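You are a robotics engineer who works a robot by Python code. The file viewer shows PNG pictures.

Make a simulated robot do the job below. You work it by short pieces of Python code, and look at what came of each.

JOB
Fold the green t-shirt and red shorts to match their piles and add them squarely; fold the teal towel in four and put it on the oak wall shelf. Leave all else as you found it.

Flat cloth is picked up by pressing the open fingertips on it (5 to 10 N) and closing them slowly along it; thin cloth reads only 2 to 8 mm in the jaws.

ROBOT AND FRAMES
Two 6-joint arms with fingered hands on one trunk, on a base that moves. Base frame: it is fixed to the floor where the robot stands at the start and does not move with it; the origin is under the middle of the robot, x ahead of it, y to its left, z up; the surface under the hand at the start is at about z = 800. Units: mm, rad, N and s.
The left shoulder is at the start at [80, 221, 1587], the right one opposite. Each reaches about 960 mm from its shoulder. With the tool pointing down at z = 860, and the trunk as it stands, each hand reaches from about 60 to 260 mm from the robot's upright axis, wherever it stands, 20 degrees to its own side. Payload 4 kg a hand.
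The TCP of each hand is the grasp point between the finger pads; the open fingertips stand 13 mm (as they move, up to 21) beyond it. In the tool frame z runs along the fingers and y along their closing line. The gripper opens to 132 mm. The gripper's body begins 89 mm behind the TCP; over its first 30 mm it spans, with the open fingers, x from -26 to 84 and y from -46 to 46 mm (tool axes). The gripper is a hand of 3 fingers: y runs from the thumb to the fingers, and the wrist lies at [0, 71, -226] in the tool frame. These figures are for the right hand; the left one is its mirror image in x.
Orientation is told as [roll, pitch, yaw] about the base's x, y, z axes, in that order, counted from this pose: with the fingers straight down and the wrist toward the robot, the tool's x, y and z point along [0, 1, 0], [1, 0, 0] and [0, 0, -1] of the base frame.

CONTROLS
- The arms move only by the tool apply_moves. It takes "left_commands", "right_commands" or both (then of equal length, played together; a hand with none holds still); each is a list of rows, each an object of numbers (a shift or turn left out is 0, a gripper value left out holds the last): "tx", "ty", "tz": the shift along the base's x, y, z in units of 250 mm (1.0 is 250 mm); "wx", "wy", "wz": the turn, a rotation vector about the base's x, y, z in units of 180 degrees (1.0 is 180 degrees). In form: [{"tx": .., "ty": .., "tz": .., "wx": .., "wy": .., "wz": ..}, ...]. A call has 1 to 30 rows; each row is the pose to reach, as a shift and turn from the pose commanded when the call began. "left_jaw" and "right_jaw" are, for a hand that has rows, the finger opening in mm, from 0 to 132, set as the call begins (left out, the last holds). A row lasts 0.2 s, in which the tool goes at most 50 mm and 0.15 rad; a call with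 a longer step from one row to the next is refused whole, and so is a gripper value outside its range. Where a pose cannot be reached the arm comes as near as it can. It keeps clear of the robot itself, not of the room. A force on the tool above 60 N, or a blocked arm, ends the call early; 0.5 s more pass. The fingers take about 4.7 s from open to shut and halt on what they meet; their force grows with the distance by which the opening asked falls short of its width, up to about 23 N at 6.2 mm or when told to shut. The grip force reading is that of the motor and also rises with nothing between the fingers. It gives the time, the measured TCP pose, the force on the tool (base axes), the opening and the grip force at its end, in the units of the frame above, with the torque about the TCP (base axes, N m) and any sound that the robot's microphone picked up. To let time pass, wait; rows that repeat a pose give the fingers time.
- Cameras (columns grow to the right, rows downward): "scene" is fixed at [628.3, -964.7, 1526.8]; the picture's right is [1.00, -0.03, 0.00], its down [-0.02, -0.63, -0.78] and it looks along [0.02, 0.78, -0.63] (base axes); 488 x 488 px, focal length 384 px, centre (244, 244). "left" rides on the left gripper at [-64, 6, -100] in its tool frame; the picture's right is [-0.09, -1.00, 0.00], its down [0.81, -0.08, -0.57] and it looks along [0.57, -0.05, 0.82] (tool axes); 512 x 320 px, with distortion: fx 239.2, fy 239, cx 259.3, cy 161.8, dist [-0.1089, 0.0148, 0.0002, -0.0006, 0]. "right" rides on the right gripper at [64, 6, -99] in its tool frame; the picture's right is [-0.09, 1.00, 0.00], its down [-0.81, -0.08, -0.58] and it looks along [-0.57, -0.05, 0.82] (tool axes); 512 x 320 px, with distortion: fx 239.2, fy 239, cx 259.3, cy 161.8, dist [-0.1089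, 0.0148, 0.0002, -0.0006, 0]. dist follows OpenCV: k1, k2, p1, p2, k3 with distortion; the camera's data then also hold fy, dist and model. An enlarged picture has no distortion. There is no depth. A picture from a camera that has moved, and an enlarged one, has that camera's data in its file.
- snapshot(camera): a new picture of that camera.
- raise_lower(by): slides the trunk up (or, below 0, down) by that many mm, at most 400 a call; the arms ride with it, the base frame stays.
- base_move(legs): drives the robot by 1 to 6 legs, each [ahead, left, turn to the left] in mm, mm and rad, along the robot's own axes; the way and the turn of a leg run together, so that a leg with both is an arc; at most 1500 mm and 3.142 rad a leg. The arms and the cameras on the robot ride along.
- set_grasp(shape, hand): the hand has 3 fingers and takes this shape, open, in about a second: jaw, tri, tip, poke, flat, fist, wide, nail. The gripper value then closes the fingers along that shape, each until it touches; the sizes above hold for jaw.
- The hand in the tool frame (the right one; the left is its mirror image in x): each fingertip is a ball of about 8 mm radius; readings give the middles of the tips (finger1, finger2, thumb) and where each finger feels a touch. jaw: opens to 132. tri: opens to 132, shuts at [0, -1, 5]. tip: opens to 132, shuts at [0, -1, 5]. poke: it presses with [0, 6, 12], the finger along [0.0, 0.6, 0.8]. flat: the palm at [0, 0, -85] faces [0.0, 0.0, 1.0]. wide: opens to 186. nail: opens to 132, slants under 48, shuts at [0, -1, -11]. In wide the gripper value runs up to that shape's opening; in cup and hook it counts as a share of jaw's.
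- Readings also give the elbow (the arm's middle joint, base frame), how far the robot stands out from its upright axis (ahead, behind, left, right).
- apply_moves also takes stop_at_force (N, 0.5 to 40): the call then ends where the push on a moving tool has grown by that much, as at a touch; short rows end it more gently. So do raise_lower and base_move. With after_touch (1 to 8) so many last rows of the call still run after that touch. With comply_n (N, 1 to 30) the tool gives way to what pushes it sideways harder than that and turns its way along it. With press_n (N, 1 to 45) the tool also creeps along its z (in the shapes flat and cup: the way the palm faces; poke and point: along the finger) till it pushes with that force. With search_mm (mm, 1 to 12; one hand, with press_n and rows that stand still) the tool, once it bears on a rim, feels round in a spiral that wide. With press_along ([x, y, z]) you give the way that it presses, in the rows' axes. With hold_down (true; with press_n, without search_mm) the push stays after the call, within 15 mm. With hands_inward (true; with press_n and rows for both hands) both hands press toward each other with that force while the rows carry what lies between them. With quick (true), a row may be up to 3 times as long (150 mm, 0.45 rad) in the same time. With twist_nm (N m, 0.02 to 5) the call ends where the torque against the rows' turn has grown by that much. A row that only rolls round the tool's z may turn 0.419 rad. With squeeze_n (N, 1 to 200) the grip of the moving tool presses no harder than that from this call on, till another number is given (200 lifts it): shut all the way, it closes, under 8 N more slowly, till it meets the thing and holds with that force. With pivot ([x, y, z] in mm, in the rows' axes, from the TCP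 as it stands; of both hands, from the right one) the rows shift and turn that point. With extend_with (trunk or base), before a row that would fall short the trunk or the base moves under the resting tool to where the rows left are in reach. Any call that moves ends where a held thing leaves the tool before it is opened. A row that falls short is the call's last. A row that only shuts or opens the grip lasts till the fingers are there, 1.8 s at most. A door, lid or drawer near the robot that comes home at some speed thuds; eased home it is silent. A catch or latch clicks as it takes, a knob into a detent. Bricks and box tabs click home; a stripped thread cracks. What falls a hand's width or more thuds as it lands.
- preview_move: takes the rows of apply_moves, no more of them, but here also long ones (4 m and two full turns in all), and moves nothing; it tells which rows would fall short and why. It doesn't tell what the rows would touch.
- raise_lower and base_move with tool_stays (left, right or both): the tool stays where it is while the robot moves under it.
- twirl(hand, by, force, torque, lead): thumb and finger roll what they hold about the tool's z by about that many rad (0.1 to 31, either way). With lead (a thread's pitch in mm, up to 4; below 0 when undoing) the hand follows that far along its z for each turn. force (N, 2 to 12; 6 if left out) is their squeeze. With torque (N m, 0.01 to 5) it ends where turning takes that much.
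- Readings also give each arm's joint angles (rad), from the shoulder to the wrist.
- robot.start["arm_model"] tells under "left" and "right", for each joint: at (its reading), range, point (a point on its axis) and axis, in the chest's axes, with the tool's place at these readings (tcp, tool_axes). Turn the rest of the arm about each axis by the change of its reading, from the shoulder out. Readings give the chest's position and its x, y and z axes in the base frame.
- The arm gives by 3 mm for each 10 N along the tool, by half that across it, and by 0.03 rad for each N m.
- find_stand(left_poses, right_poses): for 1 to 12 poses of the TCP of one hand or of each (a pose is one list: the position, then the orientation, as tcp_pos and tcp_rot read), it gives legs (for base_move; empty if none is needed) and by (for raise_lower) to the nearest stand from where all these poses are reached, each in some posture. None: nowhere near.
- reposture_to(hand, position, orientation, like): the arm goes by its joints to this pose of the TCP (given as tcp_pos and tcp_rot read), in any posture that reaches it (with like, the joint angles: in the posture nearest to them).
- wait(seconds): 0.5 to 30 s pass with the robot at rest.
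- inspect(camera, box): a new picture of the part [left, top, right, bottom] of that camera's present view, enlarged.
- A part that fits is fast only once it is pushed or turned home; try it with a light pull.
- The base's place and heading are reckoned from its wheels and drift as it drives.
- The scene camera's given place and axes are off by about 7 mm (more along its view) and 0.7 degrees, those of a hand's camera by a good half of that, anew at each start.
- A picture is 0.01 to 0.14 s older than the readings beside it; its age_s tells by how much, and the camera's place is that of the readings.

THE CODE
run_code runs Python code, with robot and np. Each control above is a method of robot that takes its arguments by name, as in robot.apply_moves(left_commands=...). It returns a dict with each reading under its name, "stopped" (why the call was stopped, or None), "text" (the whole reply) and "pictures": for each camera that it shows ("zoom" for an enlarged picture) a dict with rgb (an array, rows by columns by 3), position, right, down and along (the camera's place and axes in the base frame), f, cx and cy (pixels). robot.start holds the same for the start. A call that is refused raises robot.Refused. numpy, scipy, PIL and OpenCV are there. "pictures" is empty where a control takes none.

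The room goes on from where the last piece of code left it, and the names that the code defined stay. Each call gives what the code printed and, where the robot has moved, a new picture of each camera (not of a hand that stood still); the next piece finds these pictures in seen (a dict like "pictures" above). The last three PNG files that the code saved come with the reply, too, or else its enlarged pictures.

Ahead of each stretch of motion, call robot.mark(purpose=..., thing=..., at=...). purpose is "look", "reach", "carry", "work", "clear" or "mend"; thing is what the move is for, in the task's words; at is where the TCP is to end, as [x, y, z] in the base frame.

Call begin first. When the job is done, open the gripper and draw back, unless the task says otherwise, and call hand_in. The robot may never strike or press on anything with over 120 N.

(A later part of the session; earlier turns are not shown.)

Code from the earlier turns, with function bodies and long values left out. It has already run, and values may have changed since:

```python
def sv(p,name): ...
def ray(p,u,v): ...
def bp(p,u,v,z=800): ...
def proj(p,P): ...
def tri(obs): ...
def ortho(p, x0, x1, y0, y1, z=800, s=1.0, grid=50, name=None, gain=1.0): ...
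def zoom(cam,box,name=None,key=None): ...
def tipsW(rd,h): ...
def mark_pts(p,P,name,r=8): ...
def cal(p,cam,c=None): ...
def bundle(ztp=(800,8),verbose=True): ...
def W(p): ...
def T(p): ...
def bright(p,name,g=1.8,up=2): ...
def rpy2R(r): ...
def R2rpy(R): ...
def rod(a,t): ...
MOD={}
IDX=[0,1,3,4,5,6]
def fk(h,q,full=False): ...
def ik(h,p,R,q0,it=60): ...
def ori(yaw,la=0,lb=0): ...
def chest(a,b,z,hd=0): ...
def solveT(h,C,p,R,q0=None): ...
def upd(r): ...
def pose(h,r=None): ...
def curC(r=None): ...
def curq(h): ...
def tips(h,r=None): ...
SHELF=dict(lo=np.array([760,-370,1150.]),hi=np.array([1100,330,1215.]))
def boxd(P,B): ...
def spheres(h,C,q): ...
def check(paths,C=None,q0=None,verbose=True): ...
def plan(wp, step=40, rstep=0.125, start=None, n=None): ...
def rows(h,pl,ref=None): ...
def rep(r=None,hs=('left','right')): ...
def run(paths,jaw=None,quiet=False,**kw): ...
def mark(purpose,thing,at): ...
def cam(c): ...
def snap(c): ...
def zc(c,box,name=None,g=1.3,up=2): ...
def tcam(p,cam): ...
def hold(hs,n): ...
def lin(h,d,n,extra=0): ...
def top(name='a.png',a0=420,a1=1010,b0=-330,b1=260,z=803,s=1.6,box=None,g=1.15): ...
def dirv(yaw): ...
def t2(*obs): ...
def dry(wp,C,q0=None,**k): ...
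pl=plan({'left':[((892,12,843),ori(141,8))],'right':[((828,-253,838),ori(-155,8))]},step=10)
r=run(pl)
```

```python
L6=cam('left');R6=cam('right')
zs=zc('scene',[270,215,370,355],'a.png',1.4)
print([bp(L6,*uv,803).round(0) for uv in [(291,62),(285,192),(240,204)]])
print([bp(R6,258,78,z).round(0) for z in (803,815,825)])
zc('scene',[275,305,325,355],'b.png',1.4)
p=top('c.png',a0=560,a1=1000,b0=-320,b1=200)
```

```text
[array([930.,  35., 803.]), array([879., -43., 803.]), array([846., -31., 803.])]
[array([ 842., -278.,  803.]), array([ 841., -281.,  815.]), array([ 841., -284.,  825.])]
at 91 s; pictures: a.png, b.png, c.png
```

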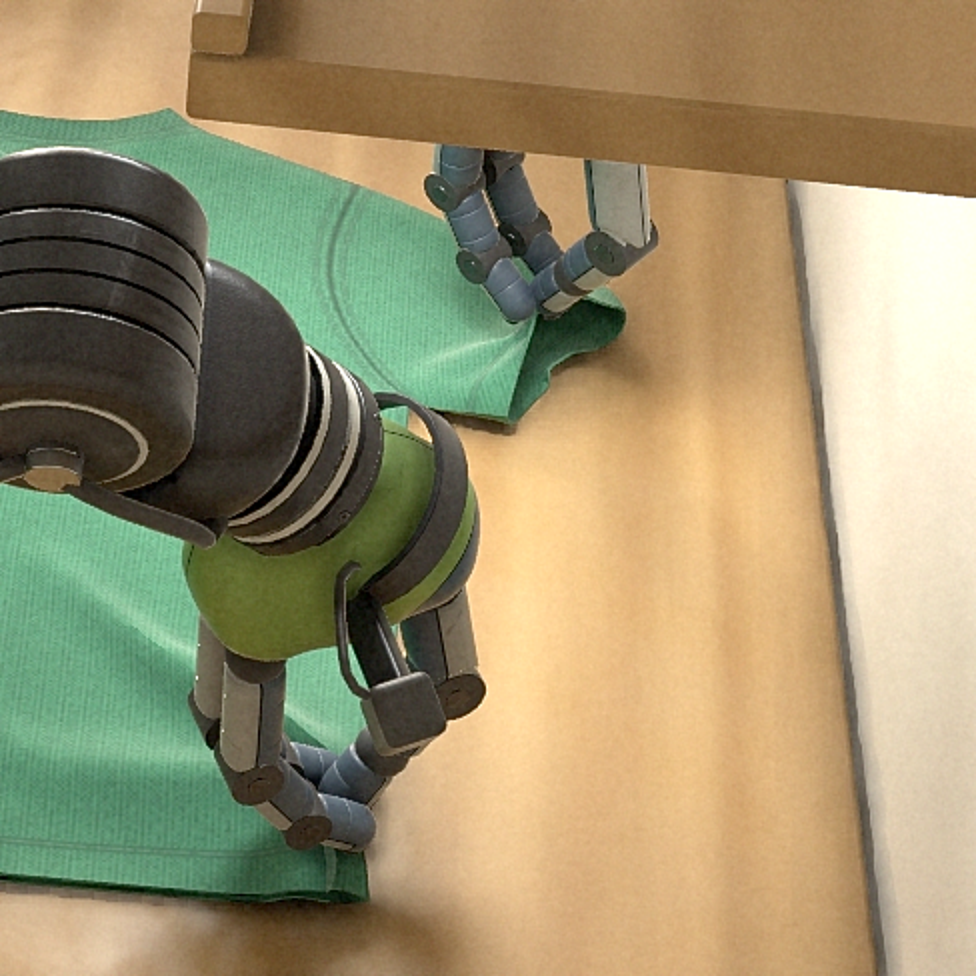

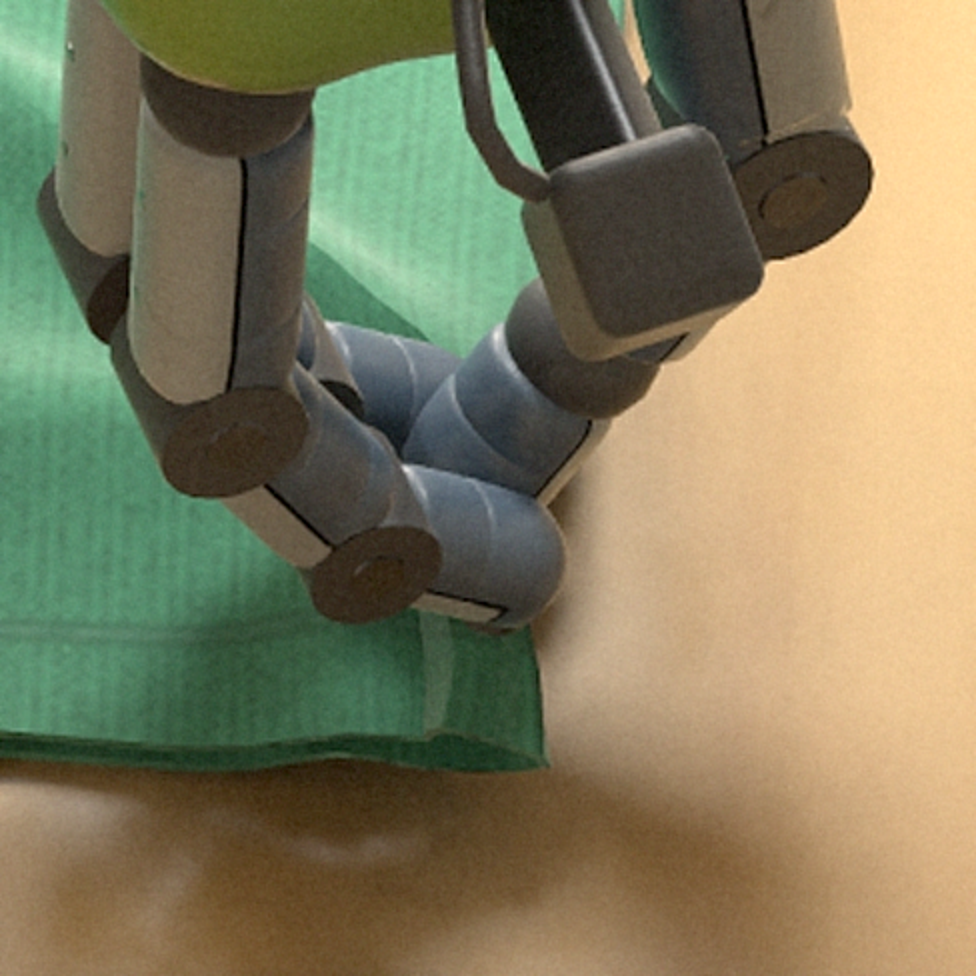

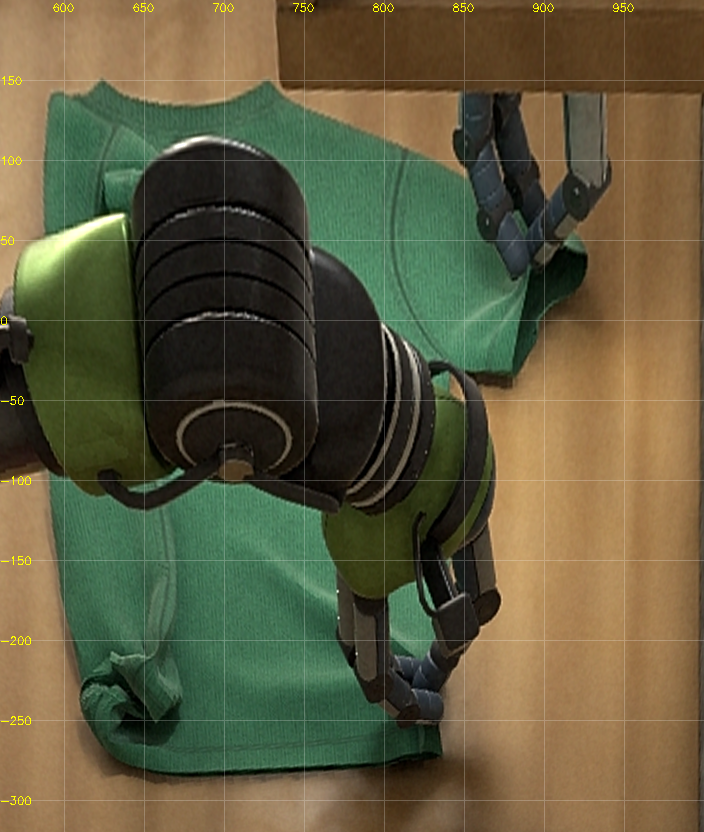

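```python
pl=plan({'left':[((862,10,888),ori(141,24)),((775,9,925),ori(140,38)),((680,8,875),ori(138,47))],
         'right':[((815,-253,862),ori(-155,20)),((776,-254,878),ori(-155,35)),((730,-255,853),ori(-155,47))]},step=18);print(len(pl['left']));check(pl)
r=robot.preview_move(left_commands=rows('left',pl['left']),right_commands=rows('right',pl['right']));print(r['text'])
if 'fall short' not in r['text']:
    mark('work','green t-shirt',(680,8,875))
    r=run(pl)
    p=top('a.png',a0=560,a1=1000,b0=-320,b1=200);zc('scene',[190,200,350,360],'b.png',1.2)
```

```text
17
left bad [] shelf 26.0 @ 2 table 58.0 elbow 1.16 2.07 j5 0.3 j6 0.45 0.98 j7 2.71
right bad [] shelf 50.0 @ 0 table 58.0 elbow 1.54 1.98 j5 0.99 j6 0.49 1.13 j7 2.59
  between arms 166 @ 6
every row is in reach
left fingertips at the last pose, as now bent (base frame): [[679.0, -107.0, 875.0], [665.0, -122.0, 863.0], [674.0, -120.0, 873.0]]
right fingertips at the last pose, as now bent (base frame): [[673.0, -398.0, 853.0], [670.0, -375.0, 845.0], [671.0, -385.0, 852.0]]
t 94.7 stopped None chest [ 140.  -28. 1310.] []
  left [679.8   8.  875.2] yaw 127 z [ 0.73  0.   -0.68] F [0.  0.4 0.3] gap 0.0 gf 22.9 tipz [875.9 862.1 873.9] {}
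  right [ 730.5 -255.5  853.6] yaw -146 z [ 0.73  0.   -0.68] F [ 1.2 -0.4 -0.4] gap 0.0 gf 2.7 tipz [851.3 844.1 854.9] {}
at 95 s; pictures: scene, right, left, a.png, b.png
```

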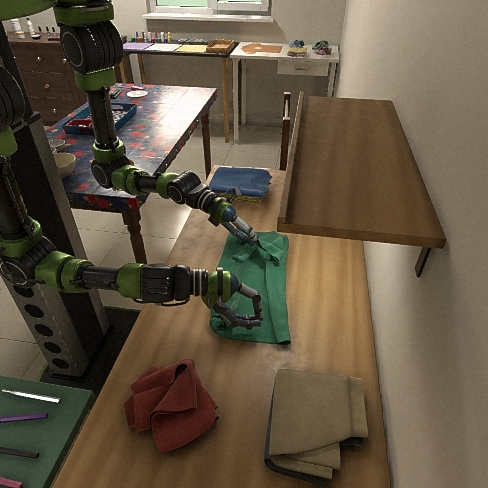

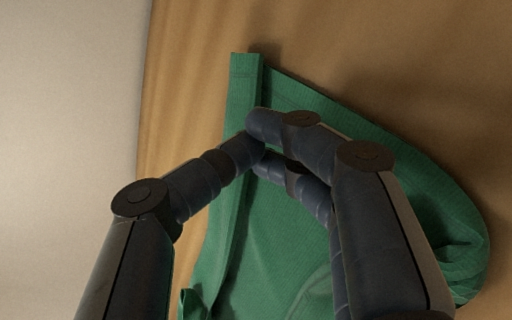

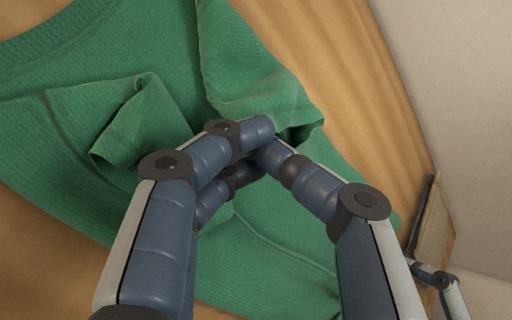

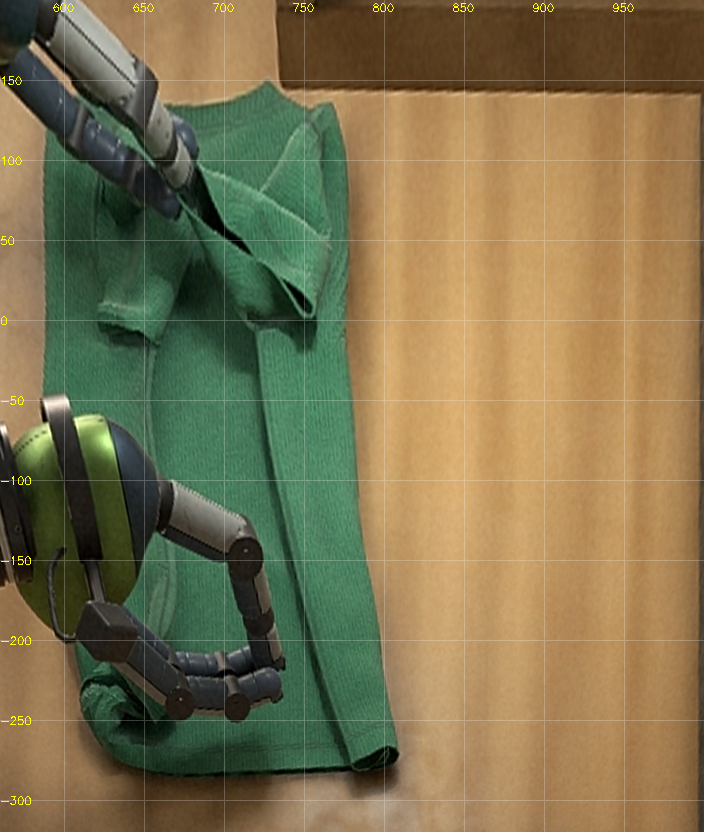

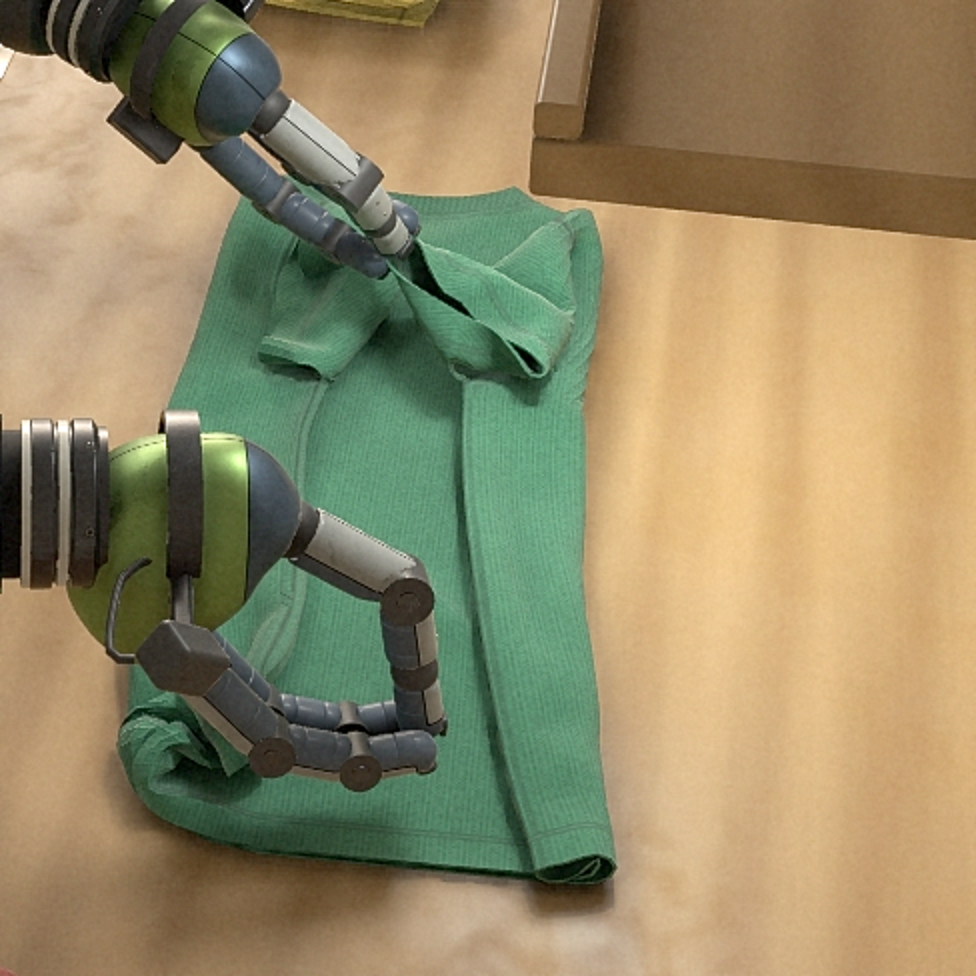

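```python
zs=zc('scene',[250,290,310,350],'a.png',1.4);zr=zc('right',[200,30,320,130],'b.png',1.9);zc('right',[170,150,330,320],'c.png',1.9)
```

```text
at 96 s; pictures: a.png, b.png, c.png
```

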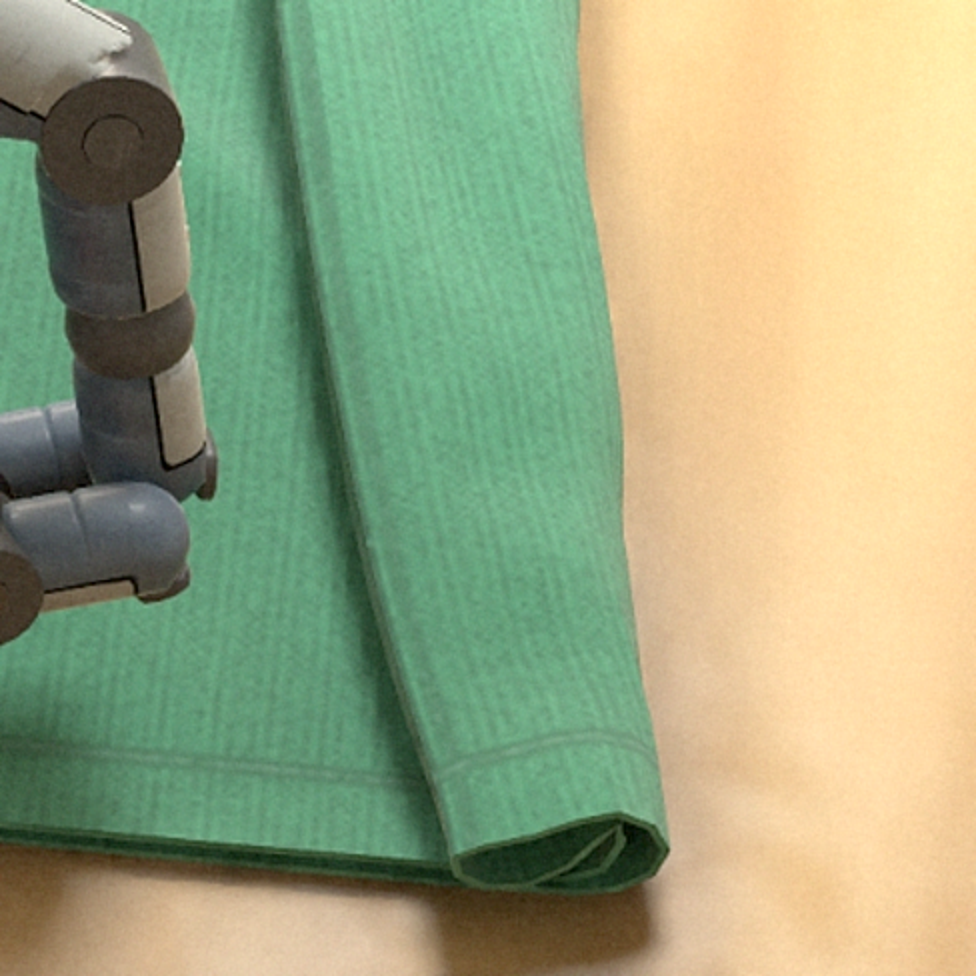

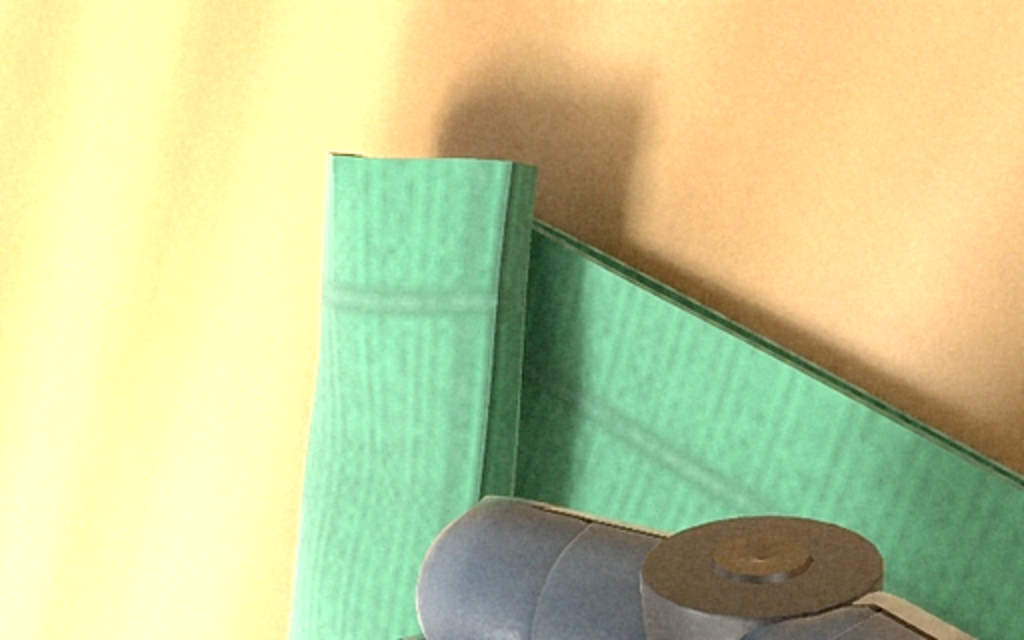

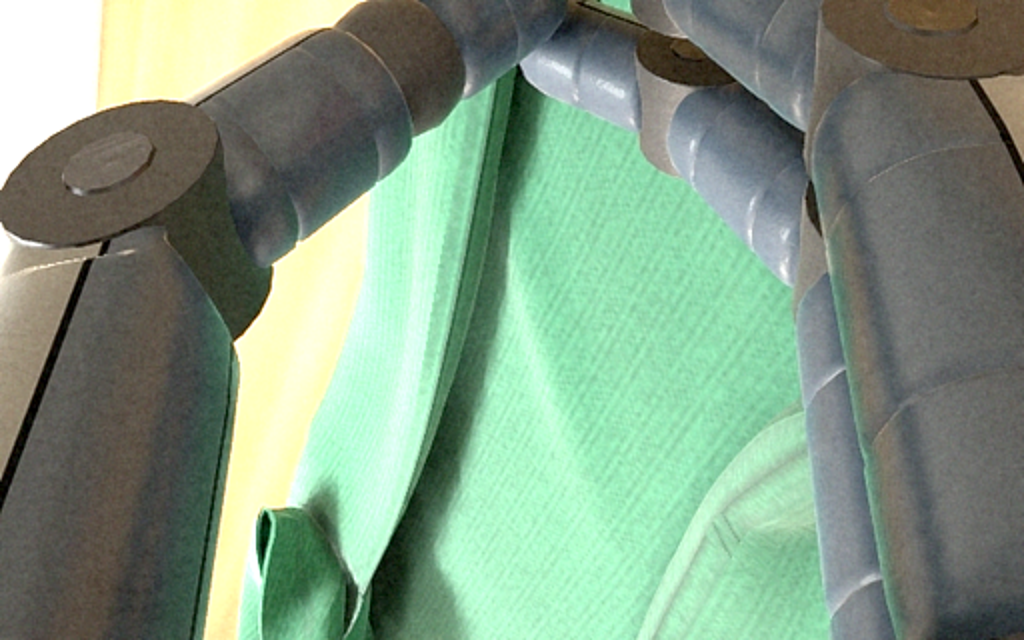

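```python
print('seam corner',t2((zs,452,860),(zr,512,163)),'under',t2((zs,468,886),(zr,537,167)),'stitch',t2((zs,432,778),(zr,497,302)),'top',t2((zs,635,812),(zr,332,155)))
print('body hem',bp(zs,200/2,838/2,803).round(1),bp(zr,700/2,312/2,803).round(1))
R6=cam('right');S6=cam('scene')
for uv in [(368,545),(330,370),(280,50)]:
    print([bp(zs,uv[0]/2,uv[1]/2,z).round(0) for z in (815,822)])
```

```text
seam corner (array([ 780.7, -289.1,  819.3]), [1.1, 1.1]) under (array([ 783.1, -288.5,  813.1]), [0.9, 0.9]) stitch (array([ 776.5, -276.2,  819.5]), [0.8, 0.8]) top (array([ 804.6, -280. ,  822.5]), [0.6, 0.6])
body hem [ 744.5 -280.   803. ] [ 764.  -281.5  803. ]
[array([ 763., -234.,  815.]), array([ 763., -240.,  822.])]
[array([ 754., -202.,  815.]), array([ 754., -208.,  822.])]
[array([ 739., -137.,  815.]), array([ 739., -144.,  822.])]
at 96 s; pictures: none, as the robot has not moved
```

```python
def oq(yaw,lean,roll=0):
    # tool turned about its own x (lean>0: fingers side goes down, tool points toward the thumb's side)
    R=ori(yaw);return R@rod([1,0,0],np.radians(lean))@rod([0,1,0],np.radians(roll))
Rr=oq(-163,38);print(Rr.round(2))
pl=plan({'right':[((738,-264,838),Rr),((752,-261,829.5),Rr),((787,-251,829.5),Rr)]},step=10);check(pl)
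mark('mend','green t-shirt',(787,-251,829))
r=run(pl,jaw={'right':24})
zs=zc('scene',[250,290,310,350],'a.png',1.4);zr=zc('right',[180,40,340,200],'b.png',1.9)
```

```text
[[ 0.29 -0.75  0.59]
 [-0.96 -0.23  0.18]
 [ 0.   -0.62 -0.79]]
right bad [] shelf 188.0 @ 9 table 58.0 elbow 1.74 1.95 j5 0.97 j6 0.53 0.66 j7 2.28
  between arms 179 @ 0
t 98.1 stopped None chest [ 141.  -28. 1310.] []
  right [ 786.2 -251.1  829.1] yaw -163 z [ 0.59  0.18 -0.79] F [ 0.8 -0.6 -0.1] gap 24.4 gf 0.1 tipz [812.5 813.8 838.5] {}
at 98 s; pictures: scene, right, a.png, b.png
```

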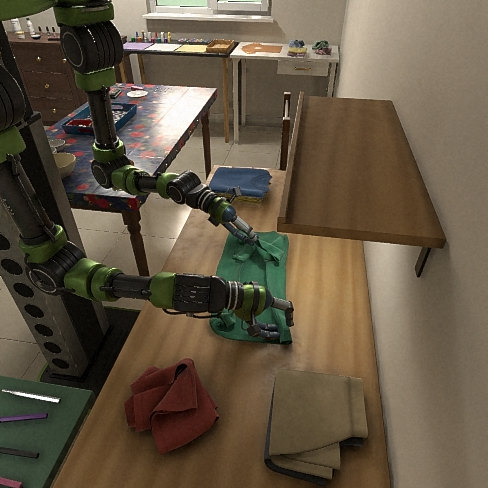

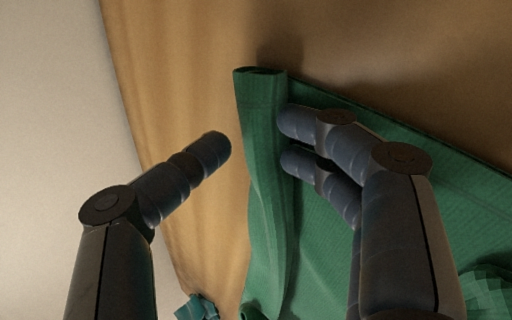

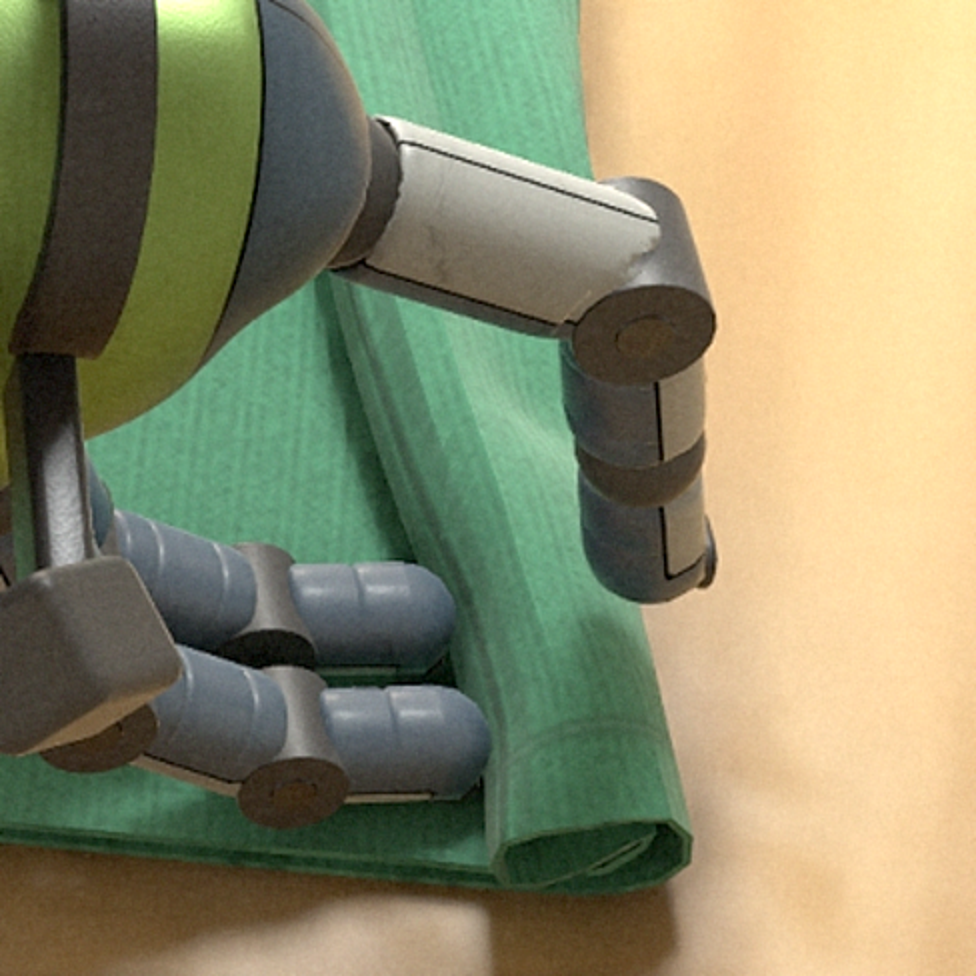

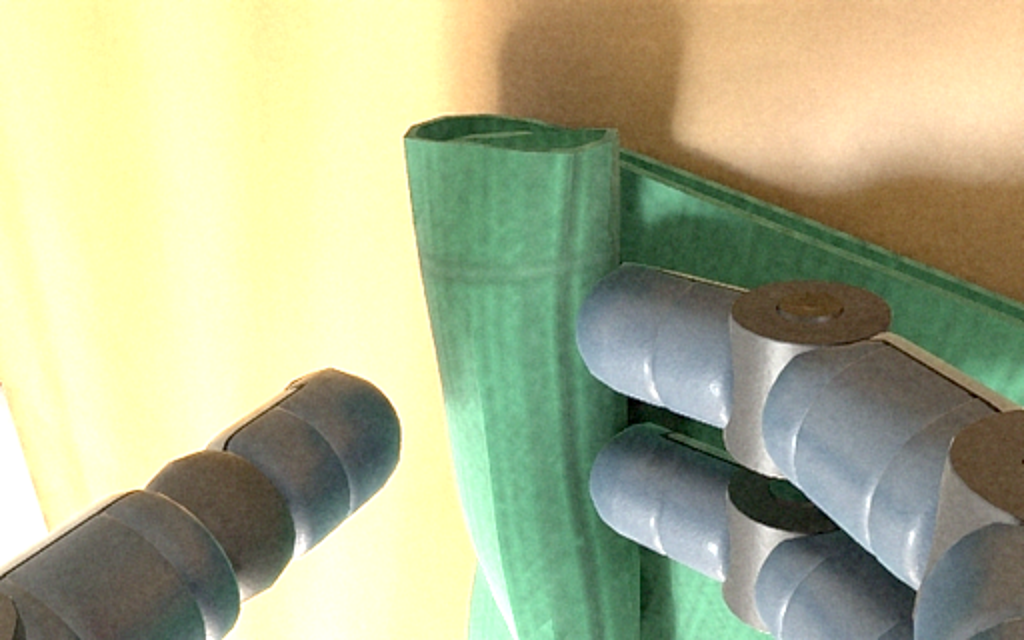

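```python
p,R=pose('right')
r=run({'right':lin('right',R[:,1]*13+np.array([0,0,0.5]),5,3)},jaw={'right':0});print(r['right_fingertips'])
zs=zc('scene',[250,290,310,350],'a.png',1.4);zr=zc('right',[180,40,340,200],'b.png',1.9)
```

```text
t 100.3 stopped None chest [ 140.  -28. 1310.] []
  right [ 776.8 -253.6  822.1] yaw -163 z [ 0.59  0.18 -0.79] F [ 1. -0.  0.] gap 0.0 gf 23.6 tipz [816.  815.2 823.6] {}
[[12.6, 2.2, 6.1], [-10.8, 3.0, 6.3], [0.3, -6.6, 3.3]]
at 101 s; pictures: scene, right, a.png, b.png
```

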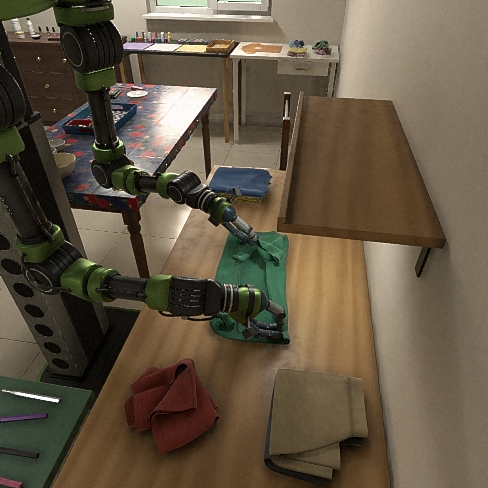

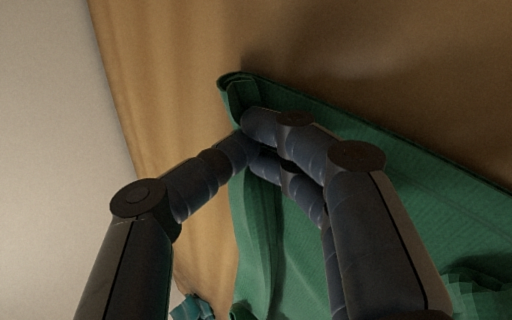

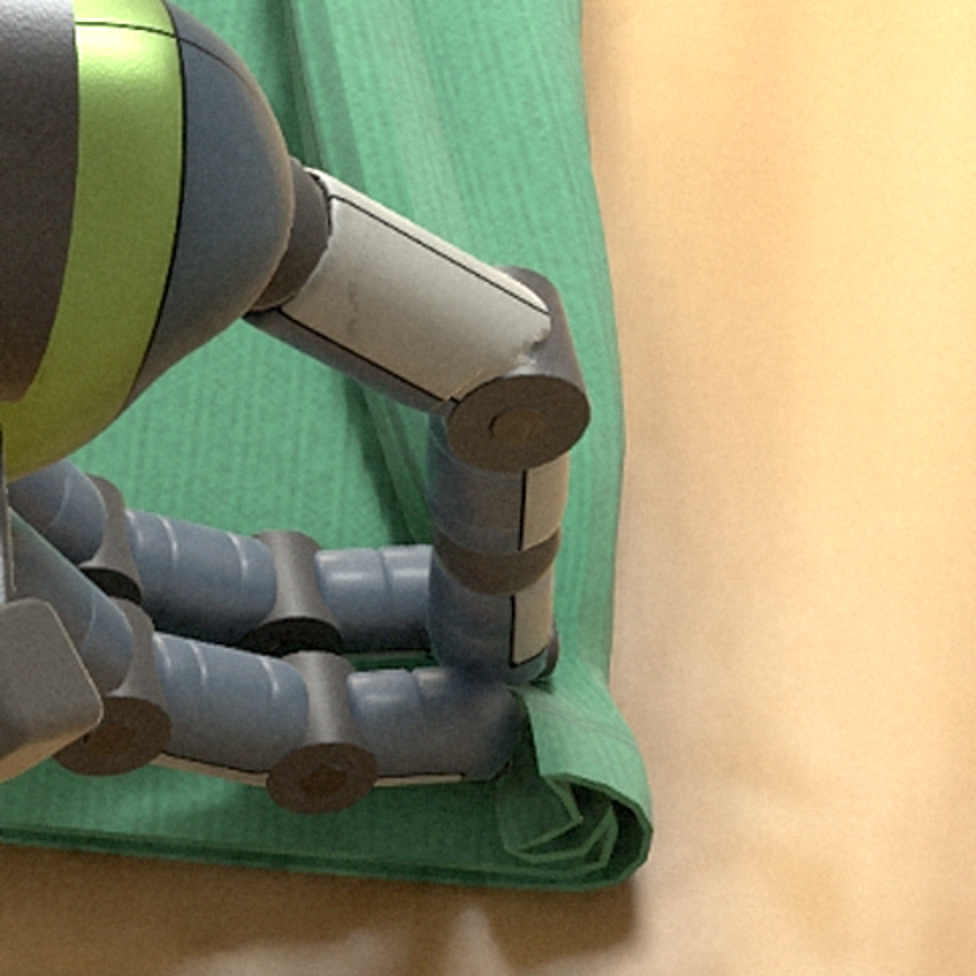

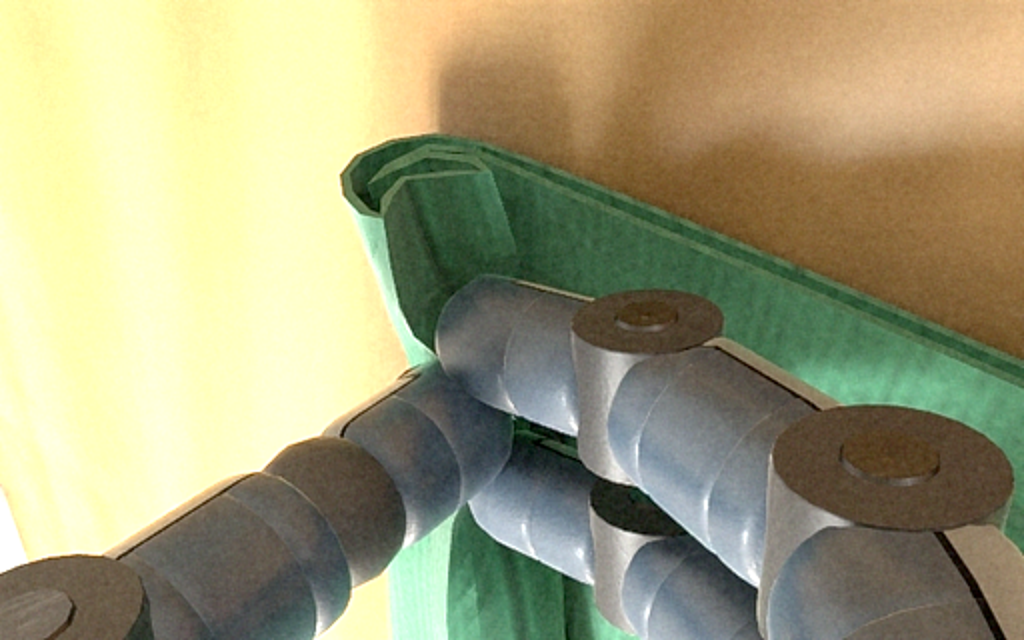

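```python
pR,RR=pose('right');pL,RL=pose('left')
pl=plan({'left':[((668,8,862),RL),((656,8,846),RL)],'right':[((755,-254,834),RR),((722,-254,830),RR)]},step=10);check(pl)
mark('work','green t-shirt',(656,8,846))
r=run(pl)
p=top('a.png',a0=560,a1=900,b0=-320,b1=200);zc('scene',[190,200,350,360],'b.png',1.2)
```

```text
left bad [] shelf 209.0 @ 0 table 60.0 elbow 2.02 2.05 j5 0.22 j6 0.36 0.44 j7 2.84
right bad [] shelf 199.0 @ 1 table 58.0 elbow 1.77 1.92 j5 0.89 j6 0.61 0.64 j7 2.28
  between arms 193 @ 7
t 103.0 stopped None chest [ 140.  -28. 1310.] []
  left [657.    8.1 846.3] yaw 127 z [ 0.73  0.   -0.68] F [0.  1.  0.7] gap 0.0 gf 22.5 tipz [847.  833.2 845. ] {}
  right [ 722.2 -254.2  830.4] yaw -163 z [ 0.59  0.17 -0.79] F [ 1.3 -0.6 -0.1] gap 0.0 gf 22.7 tipz [824.3 823.5 831.9] {}
at 103 s; pictures: scene, right, left, a.png, b.png
```

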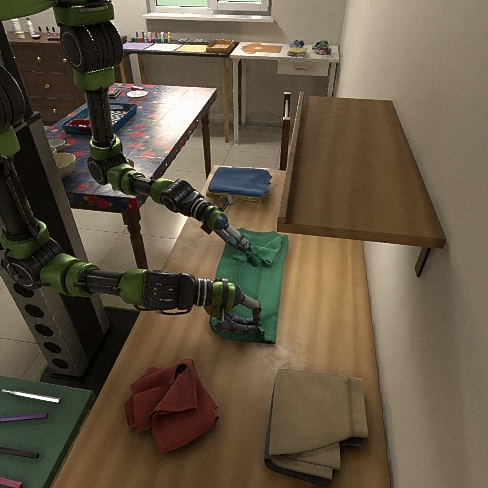

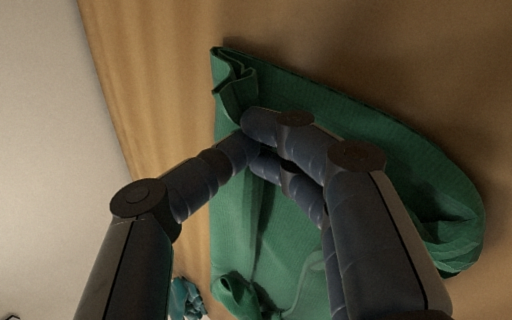

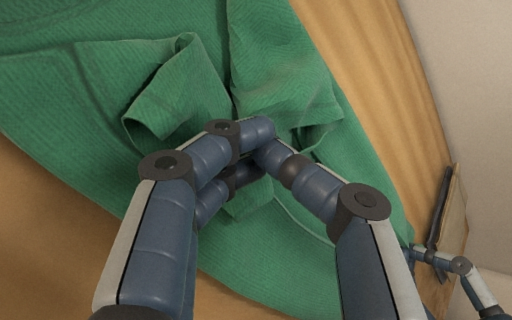

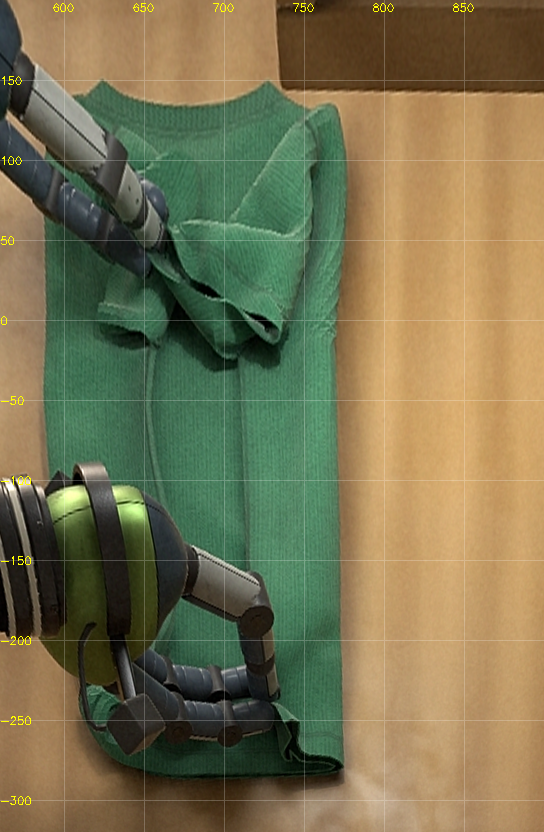

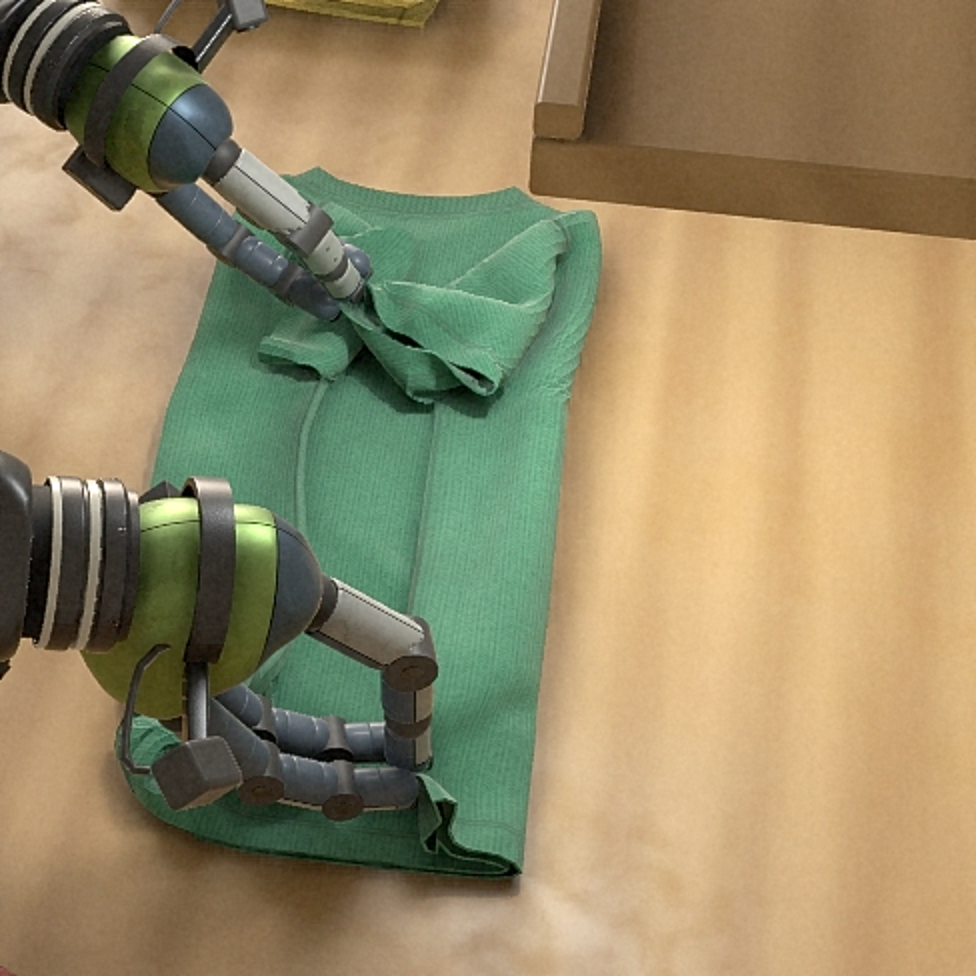

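```python
pR,RR=pose('right');pL,RL=pose('left')
r=run(plan({'left':[((644,14,840),RL)],'right':[((717,-254,826),RR)]},step=6),quiet=True)
mark('clear','green t-shirt',(600,60,910))
r=run({'left':lin('left',(0,0,3),4),'right':lin('right',(0,0,5),4)},jaw={'left':16,'right':16},quiet=True)
pl=plan({'left':[((622,18,868),ori(138,44)),((600,110,930),ori(120,20))],'right':[((695,-260,856),oq(-163,36)),((600,-290,930),ori(-135,20))]},step=30);check(pl)
r=run(pl,jaw={'left':36,'right':36})
p=top('a.png',a0=540,a1=860,b0=-320,b1=200,s=1.8);zc('scene',[190,200,350,360],'b.png',1.2)
```

```text
left bad [] shelf 163.0 @ 7 table 58.0 elbow 2.1 2.41 j5 0.53 j6 0.41 1.51 j7 2.86
right bad [] shelf 174.0 @ 7 table 59.0 elbow 1.99 2.4 j5 0.84 j6 0.69 1.56 j7 2.35
  between arms 205 @ 0
t 108.5 stopped None chest [ 140.  -27. 1310.] []
  left [600.2 110.2 930.4] yaw 119 z [ 0.34 -0.   -0.94] F [-0.3  0.4  0. ] gap 36.0 gf 0.0 tipz [924.8 917.2 931.1] {}
  right [ 600.  -290.3  930. ] yaw -133 z [ 0.34  0.   -0.94] F [ 0.6  0.2 -0.5] gap 35.8 gf 0.0 tipz [921.9 915.8 932.5] {}
at 109 s; pictures: scene, right, left, a.png, b.png
```

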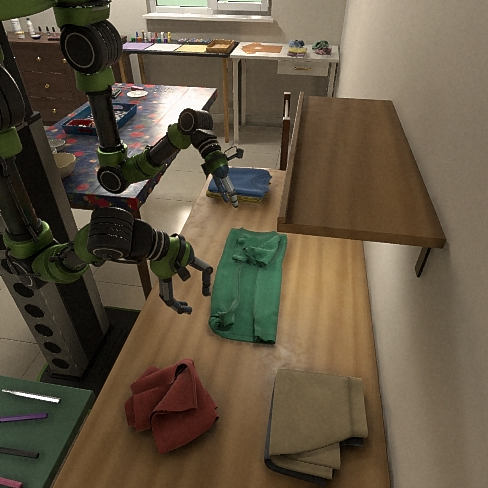

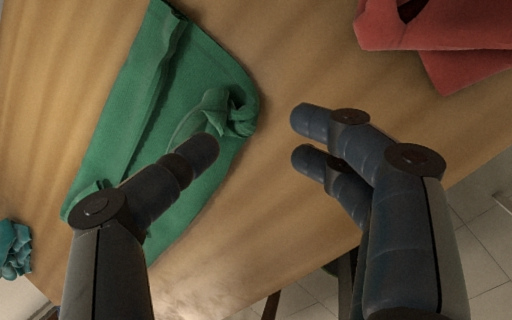

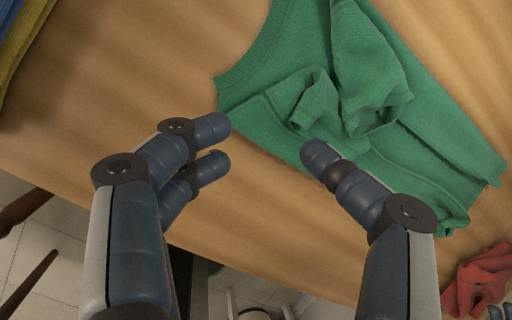

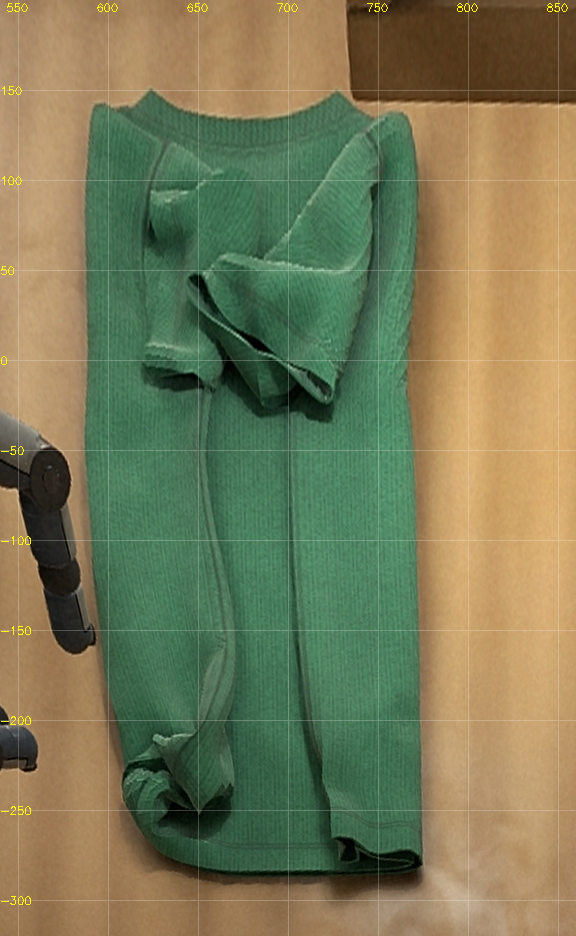

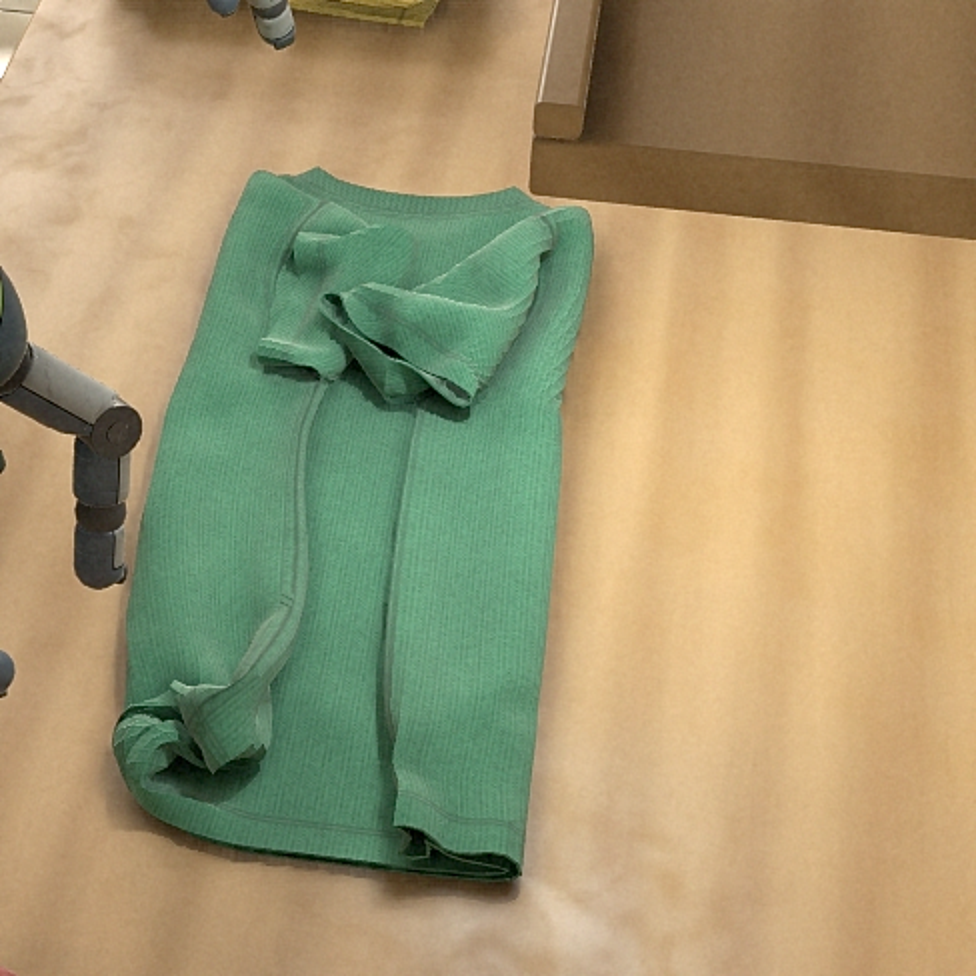

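```python
import itertools,time
def arm_eval(h,C,path,seed):
    q=np.array(seed,float);S=[];worst=0;mar=9
    for k,(p,R) in enumerate(path):
        q,e=ik(h,C[1].T@(np.array(p,float)-C[0]),C[1].T@R,q,it=25)
        if e>4e-3: return None
        S.append(spheres(h,C,q));rg=MOD[h]['rg'];mar=min(mar,q[3]-0.3,2.52-q[3],2.95-abs(q[6]),2.8-abs(q[4]),1.96-abs(q[5]),abs(q[5])-0.15)
    S=np.array(S)
    return S,mar,(boxd(S[...,:3],SHELF)-S[...,3]).min(),(S[:,:-2,2]-S[:,:-2,3]).min()-800
def pair(A,B): return (np.linalg.norm(A[:,:,None,:3]-B[:,None,:,:3],axis=-1)-A[:,:,None,3]-B[:,None,:,3]).min()
SEED=[0,.3,0,1.4,.6,-1.3,1.8]
def o2(yaw,la,lb): return rod([1,0,0],np.radians(lb))@rod([0,1,0],np.radians(-la))@ori(yaw)
def half_path(a,yaw,la,lbe,la0=0):
    return [((a,118,818),o2(yaw,la0,0)),((a,85,900),o2(yaw,(la+la0)/2,8)),((a,10,965),o2(yaw,la,lbe*.35)),((a,-80,985),o2(yaw,la,lbe*.55)),((a,-190,935),o2(yaw,la,lbe*.8)),((a,-265,850),o2(yaw,la,lbe))]
t0=time.time();res=[]
for (ba,bb,hd,z) in [(140,-28,0,1310),(140,-90,0,1310),(120,-80,-15,1330),(110,-60,-28,1330)]:
    C=chest(ba,bb,z,hd);c={}
    for h,ys in [('left',[60,90,120,145]),('right',[-60,-90,-120,-150])]:
        for a in (612,748):
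            c[h,a]=[]
            for y in ys:
                for la in (0,15,30):
                    o=arm_eval(h,C,half_path(a,y,la,42),SEED)
                    if o and o[1]>0 and o[2]>0 and o[3]>5: c[h,a].append((y,la,o))
    print((ba,bb,hd,z),{k:len(v) for k,v in c.items()})
    for al,ar in [(612,748),(748,612)]:
        best=sorted([(round(pair(l[2][0],r_[2][0])),al,l[:2],r_[:2]) for l in c['left',al] for r_ in c['right',ar]],reverse=True)[:4];print('   ',best)
print(time.time()-t0)
```

```text
(140, -28, 0, 1310) {('left', 612): 3, ('left', 748): 1, ('right', 612): 5, ('right', 748): 3}
    [(-27, 612, (120, 15), (-120, 30)), (-28, 612, (120, 15), (-90, 30)), (-32, 612, (90, 30), (-120, 30)), (-33, 612, (90, 30), (-90, 30))]
    [(-21, 748, (120, 30), (-120, 30)), (-27, 748, (120, 30), (-90, 30)), (-27, 748, (120, 30), (-120, 15)), (-37, 748, (120, 30), (-90, 15))]
(140, -90, 0, 1310) {('left', 612): 2, ('left', 748): 3, ('right', 612): 6, ('right', 748): 3}
    [(-17, 612, (120, 15), (-90, 30)), (-23, 612, (120, 30), (-90, 30)), (-26, 612, (120, 30), (-120, 30)), (-26, 612, (120, 15), (-120, 15))]
    [(-24, 748, (120, 15), (-120, 0)), (-24, 748, (90, 30), (-120, 15)), (-27, 748, (120, 30), (-120, 15)), (-27, 748, (90, 30), (-60, 30))]
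(120, -80, -15, 1330) {('left', 612): 2, ('left', 748): 3, ('right', 612): 7, ('right', 748): 0}
    []
    [(-26, 748, (120, 15), (-120, 0)), (-26, 748, (90, 30), (-120, 15)), (-27, 748, (120, 30), (-90, 30)), (-27, 748, (120, 30), (-120, 30))]
(110, -60, -28, 1330) {('left', 612): 0, ('left', 748): 3, ('right', 612): 6, ('right', 748): 0}
    []
    [(-31, 748, (120, 30), (-90, 30)), (-31, 748, (90, 30), (-120, 0)), (-32, 748, (90, 30), (-90, 15)), (-32, 748, (90, 30), (-120, 15))]
1.5341012477874756
at 109 s; pictures: none, as the robot has not moved
```

```python
bc=-30
def fold_path(h,yaw,ah):
    b=bc+(70 if h=='left' else -70)
    return [((405,b,815),ori(yaw,25)),((432,b,826),ori(yaw,25)),((425,b,920),ori(yaw,18)),((ah-235,b,1020),ori(yaw,5)),((ah-150,b,1000),ori(yaw,-15)),((ah-70,b,930),ori(yaw,-30)),((ah-15,b,850),ori(yaw,-40))]
for ba in (140,90):
  for z in (1400,1450,1500):
    C=chest(ba,-28,z);line=[]
    for h,ys in [('left',[115,125,135,145]),('right',[-115,-125,-135,-145])]:
        for y in ys[:4]:
            o=arm_eval(h,C,fold_path(h,y,680),SEED)
            if h=='left': line.append((y,None if o is None else (round(o[1],2),round(o[2]),round(o[3]))))
    tw=arm_eval('left',C,[((680-0*k,-90+15*k,820),ori(55+22.5*k)) for k in range(5)],SEED)
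    tr=arm_eval('right',C,[((680-0*k,-90+15*k,820),ori(-150+22.5*k)) for k in range(5)],SEED)
    print(ba,z,line,'twistL',tw and np.round(tw[1:],2),'twistR',tr and np.round(tr[1:],2))
C=chest(140,-28,1450)
for p,R in fold_path('left',135,680): print(p,[q[IDX].round(2).tolist() for q in solveT('left',C,p,R)])
```

```text
140 1400 [(115, None), (125, None), (135, None), (145, None)] twistL [2.000e-02 5.724e+01 8.200e+01] twistR [7.000e-02 5.905e+01 8.200e+01]
140 1450 [(115, None), (125, None), (135, None), (145, None)] twistL [5.000e-02 5.724e+01 8.200e+01] twistR [ 0.1  59.05 82.  ]
140 1500 [(115, None), (125, None), (135, None), (145, None)] twistL [ 0.09 57.23 82.  ] twistR [ 0.15 59.05 82.  ]
90 1400 [(115, None), (125, (np.float64(-0.02), 6, 67)), (135, None), (145, None)] twistL [8.000e-02 5.724e+01 8.200e+01] twistR [ 0.12 59.05 82.  ]
90 1450 [(115, None), (125, None), (135, None), (145, None)] twistL None twistR [ 0.15 59.05 82.  ]
90 1500 [(115, None), (125, None), (135, None), (145, None)] twistL None twistR None
(405, 40, 815) [[-1.15, -0.67, 1.95, -1.05, -0.59, -2.2], [-1.15, -0.67, 1.95, 2.09, 0.59, 0.94]]
(432, 40, 826) [[-0.95, -0.64, 1.97, -0.84, -0.47, -2.5], [-0.95, -0.64, 1.97, 2.3, 0.47, 0.64]]
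(425, 40, 920) [[-0.86, -0.68, 2.31, 2.83, 0.74, 0.12]]
(445, 40, 1020) [[-0.58, -0.43, 2.55, 0.1, -1.37, 2.94]]
(530, 40, 1000) [[-0.31, -0.01, 2.16, 0.37, -1.73, 2.87], [-0.31, -0.01, 2.16, -2.77, 1.73, -0.27]]
(610, 40, 930) [[-0.22, 0.26, 1.57, 0.46, -1.7, 2.8], [-0.22, 0.26, 1.57, -2.68, 1.7, -0.34]]
(665, 40, 850) [[-0.19, 0.57, 0.81, 0.5, -1.46, 2.64], [-0.19, 0.57, 0.8, -2.65, 1.46, -0.5]]
at 109 s; pictures: none, as the robot has not moved
```

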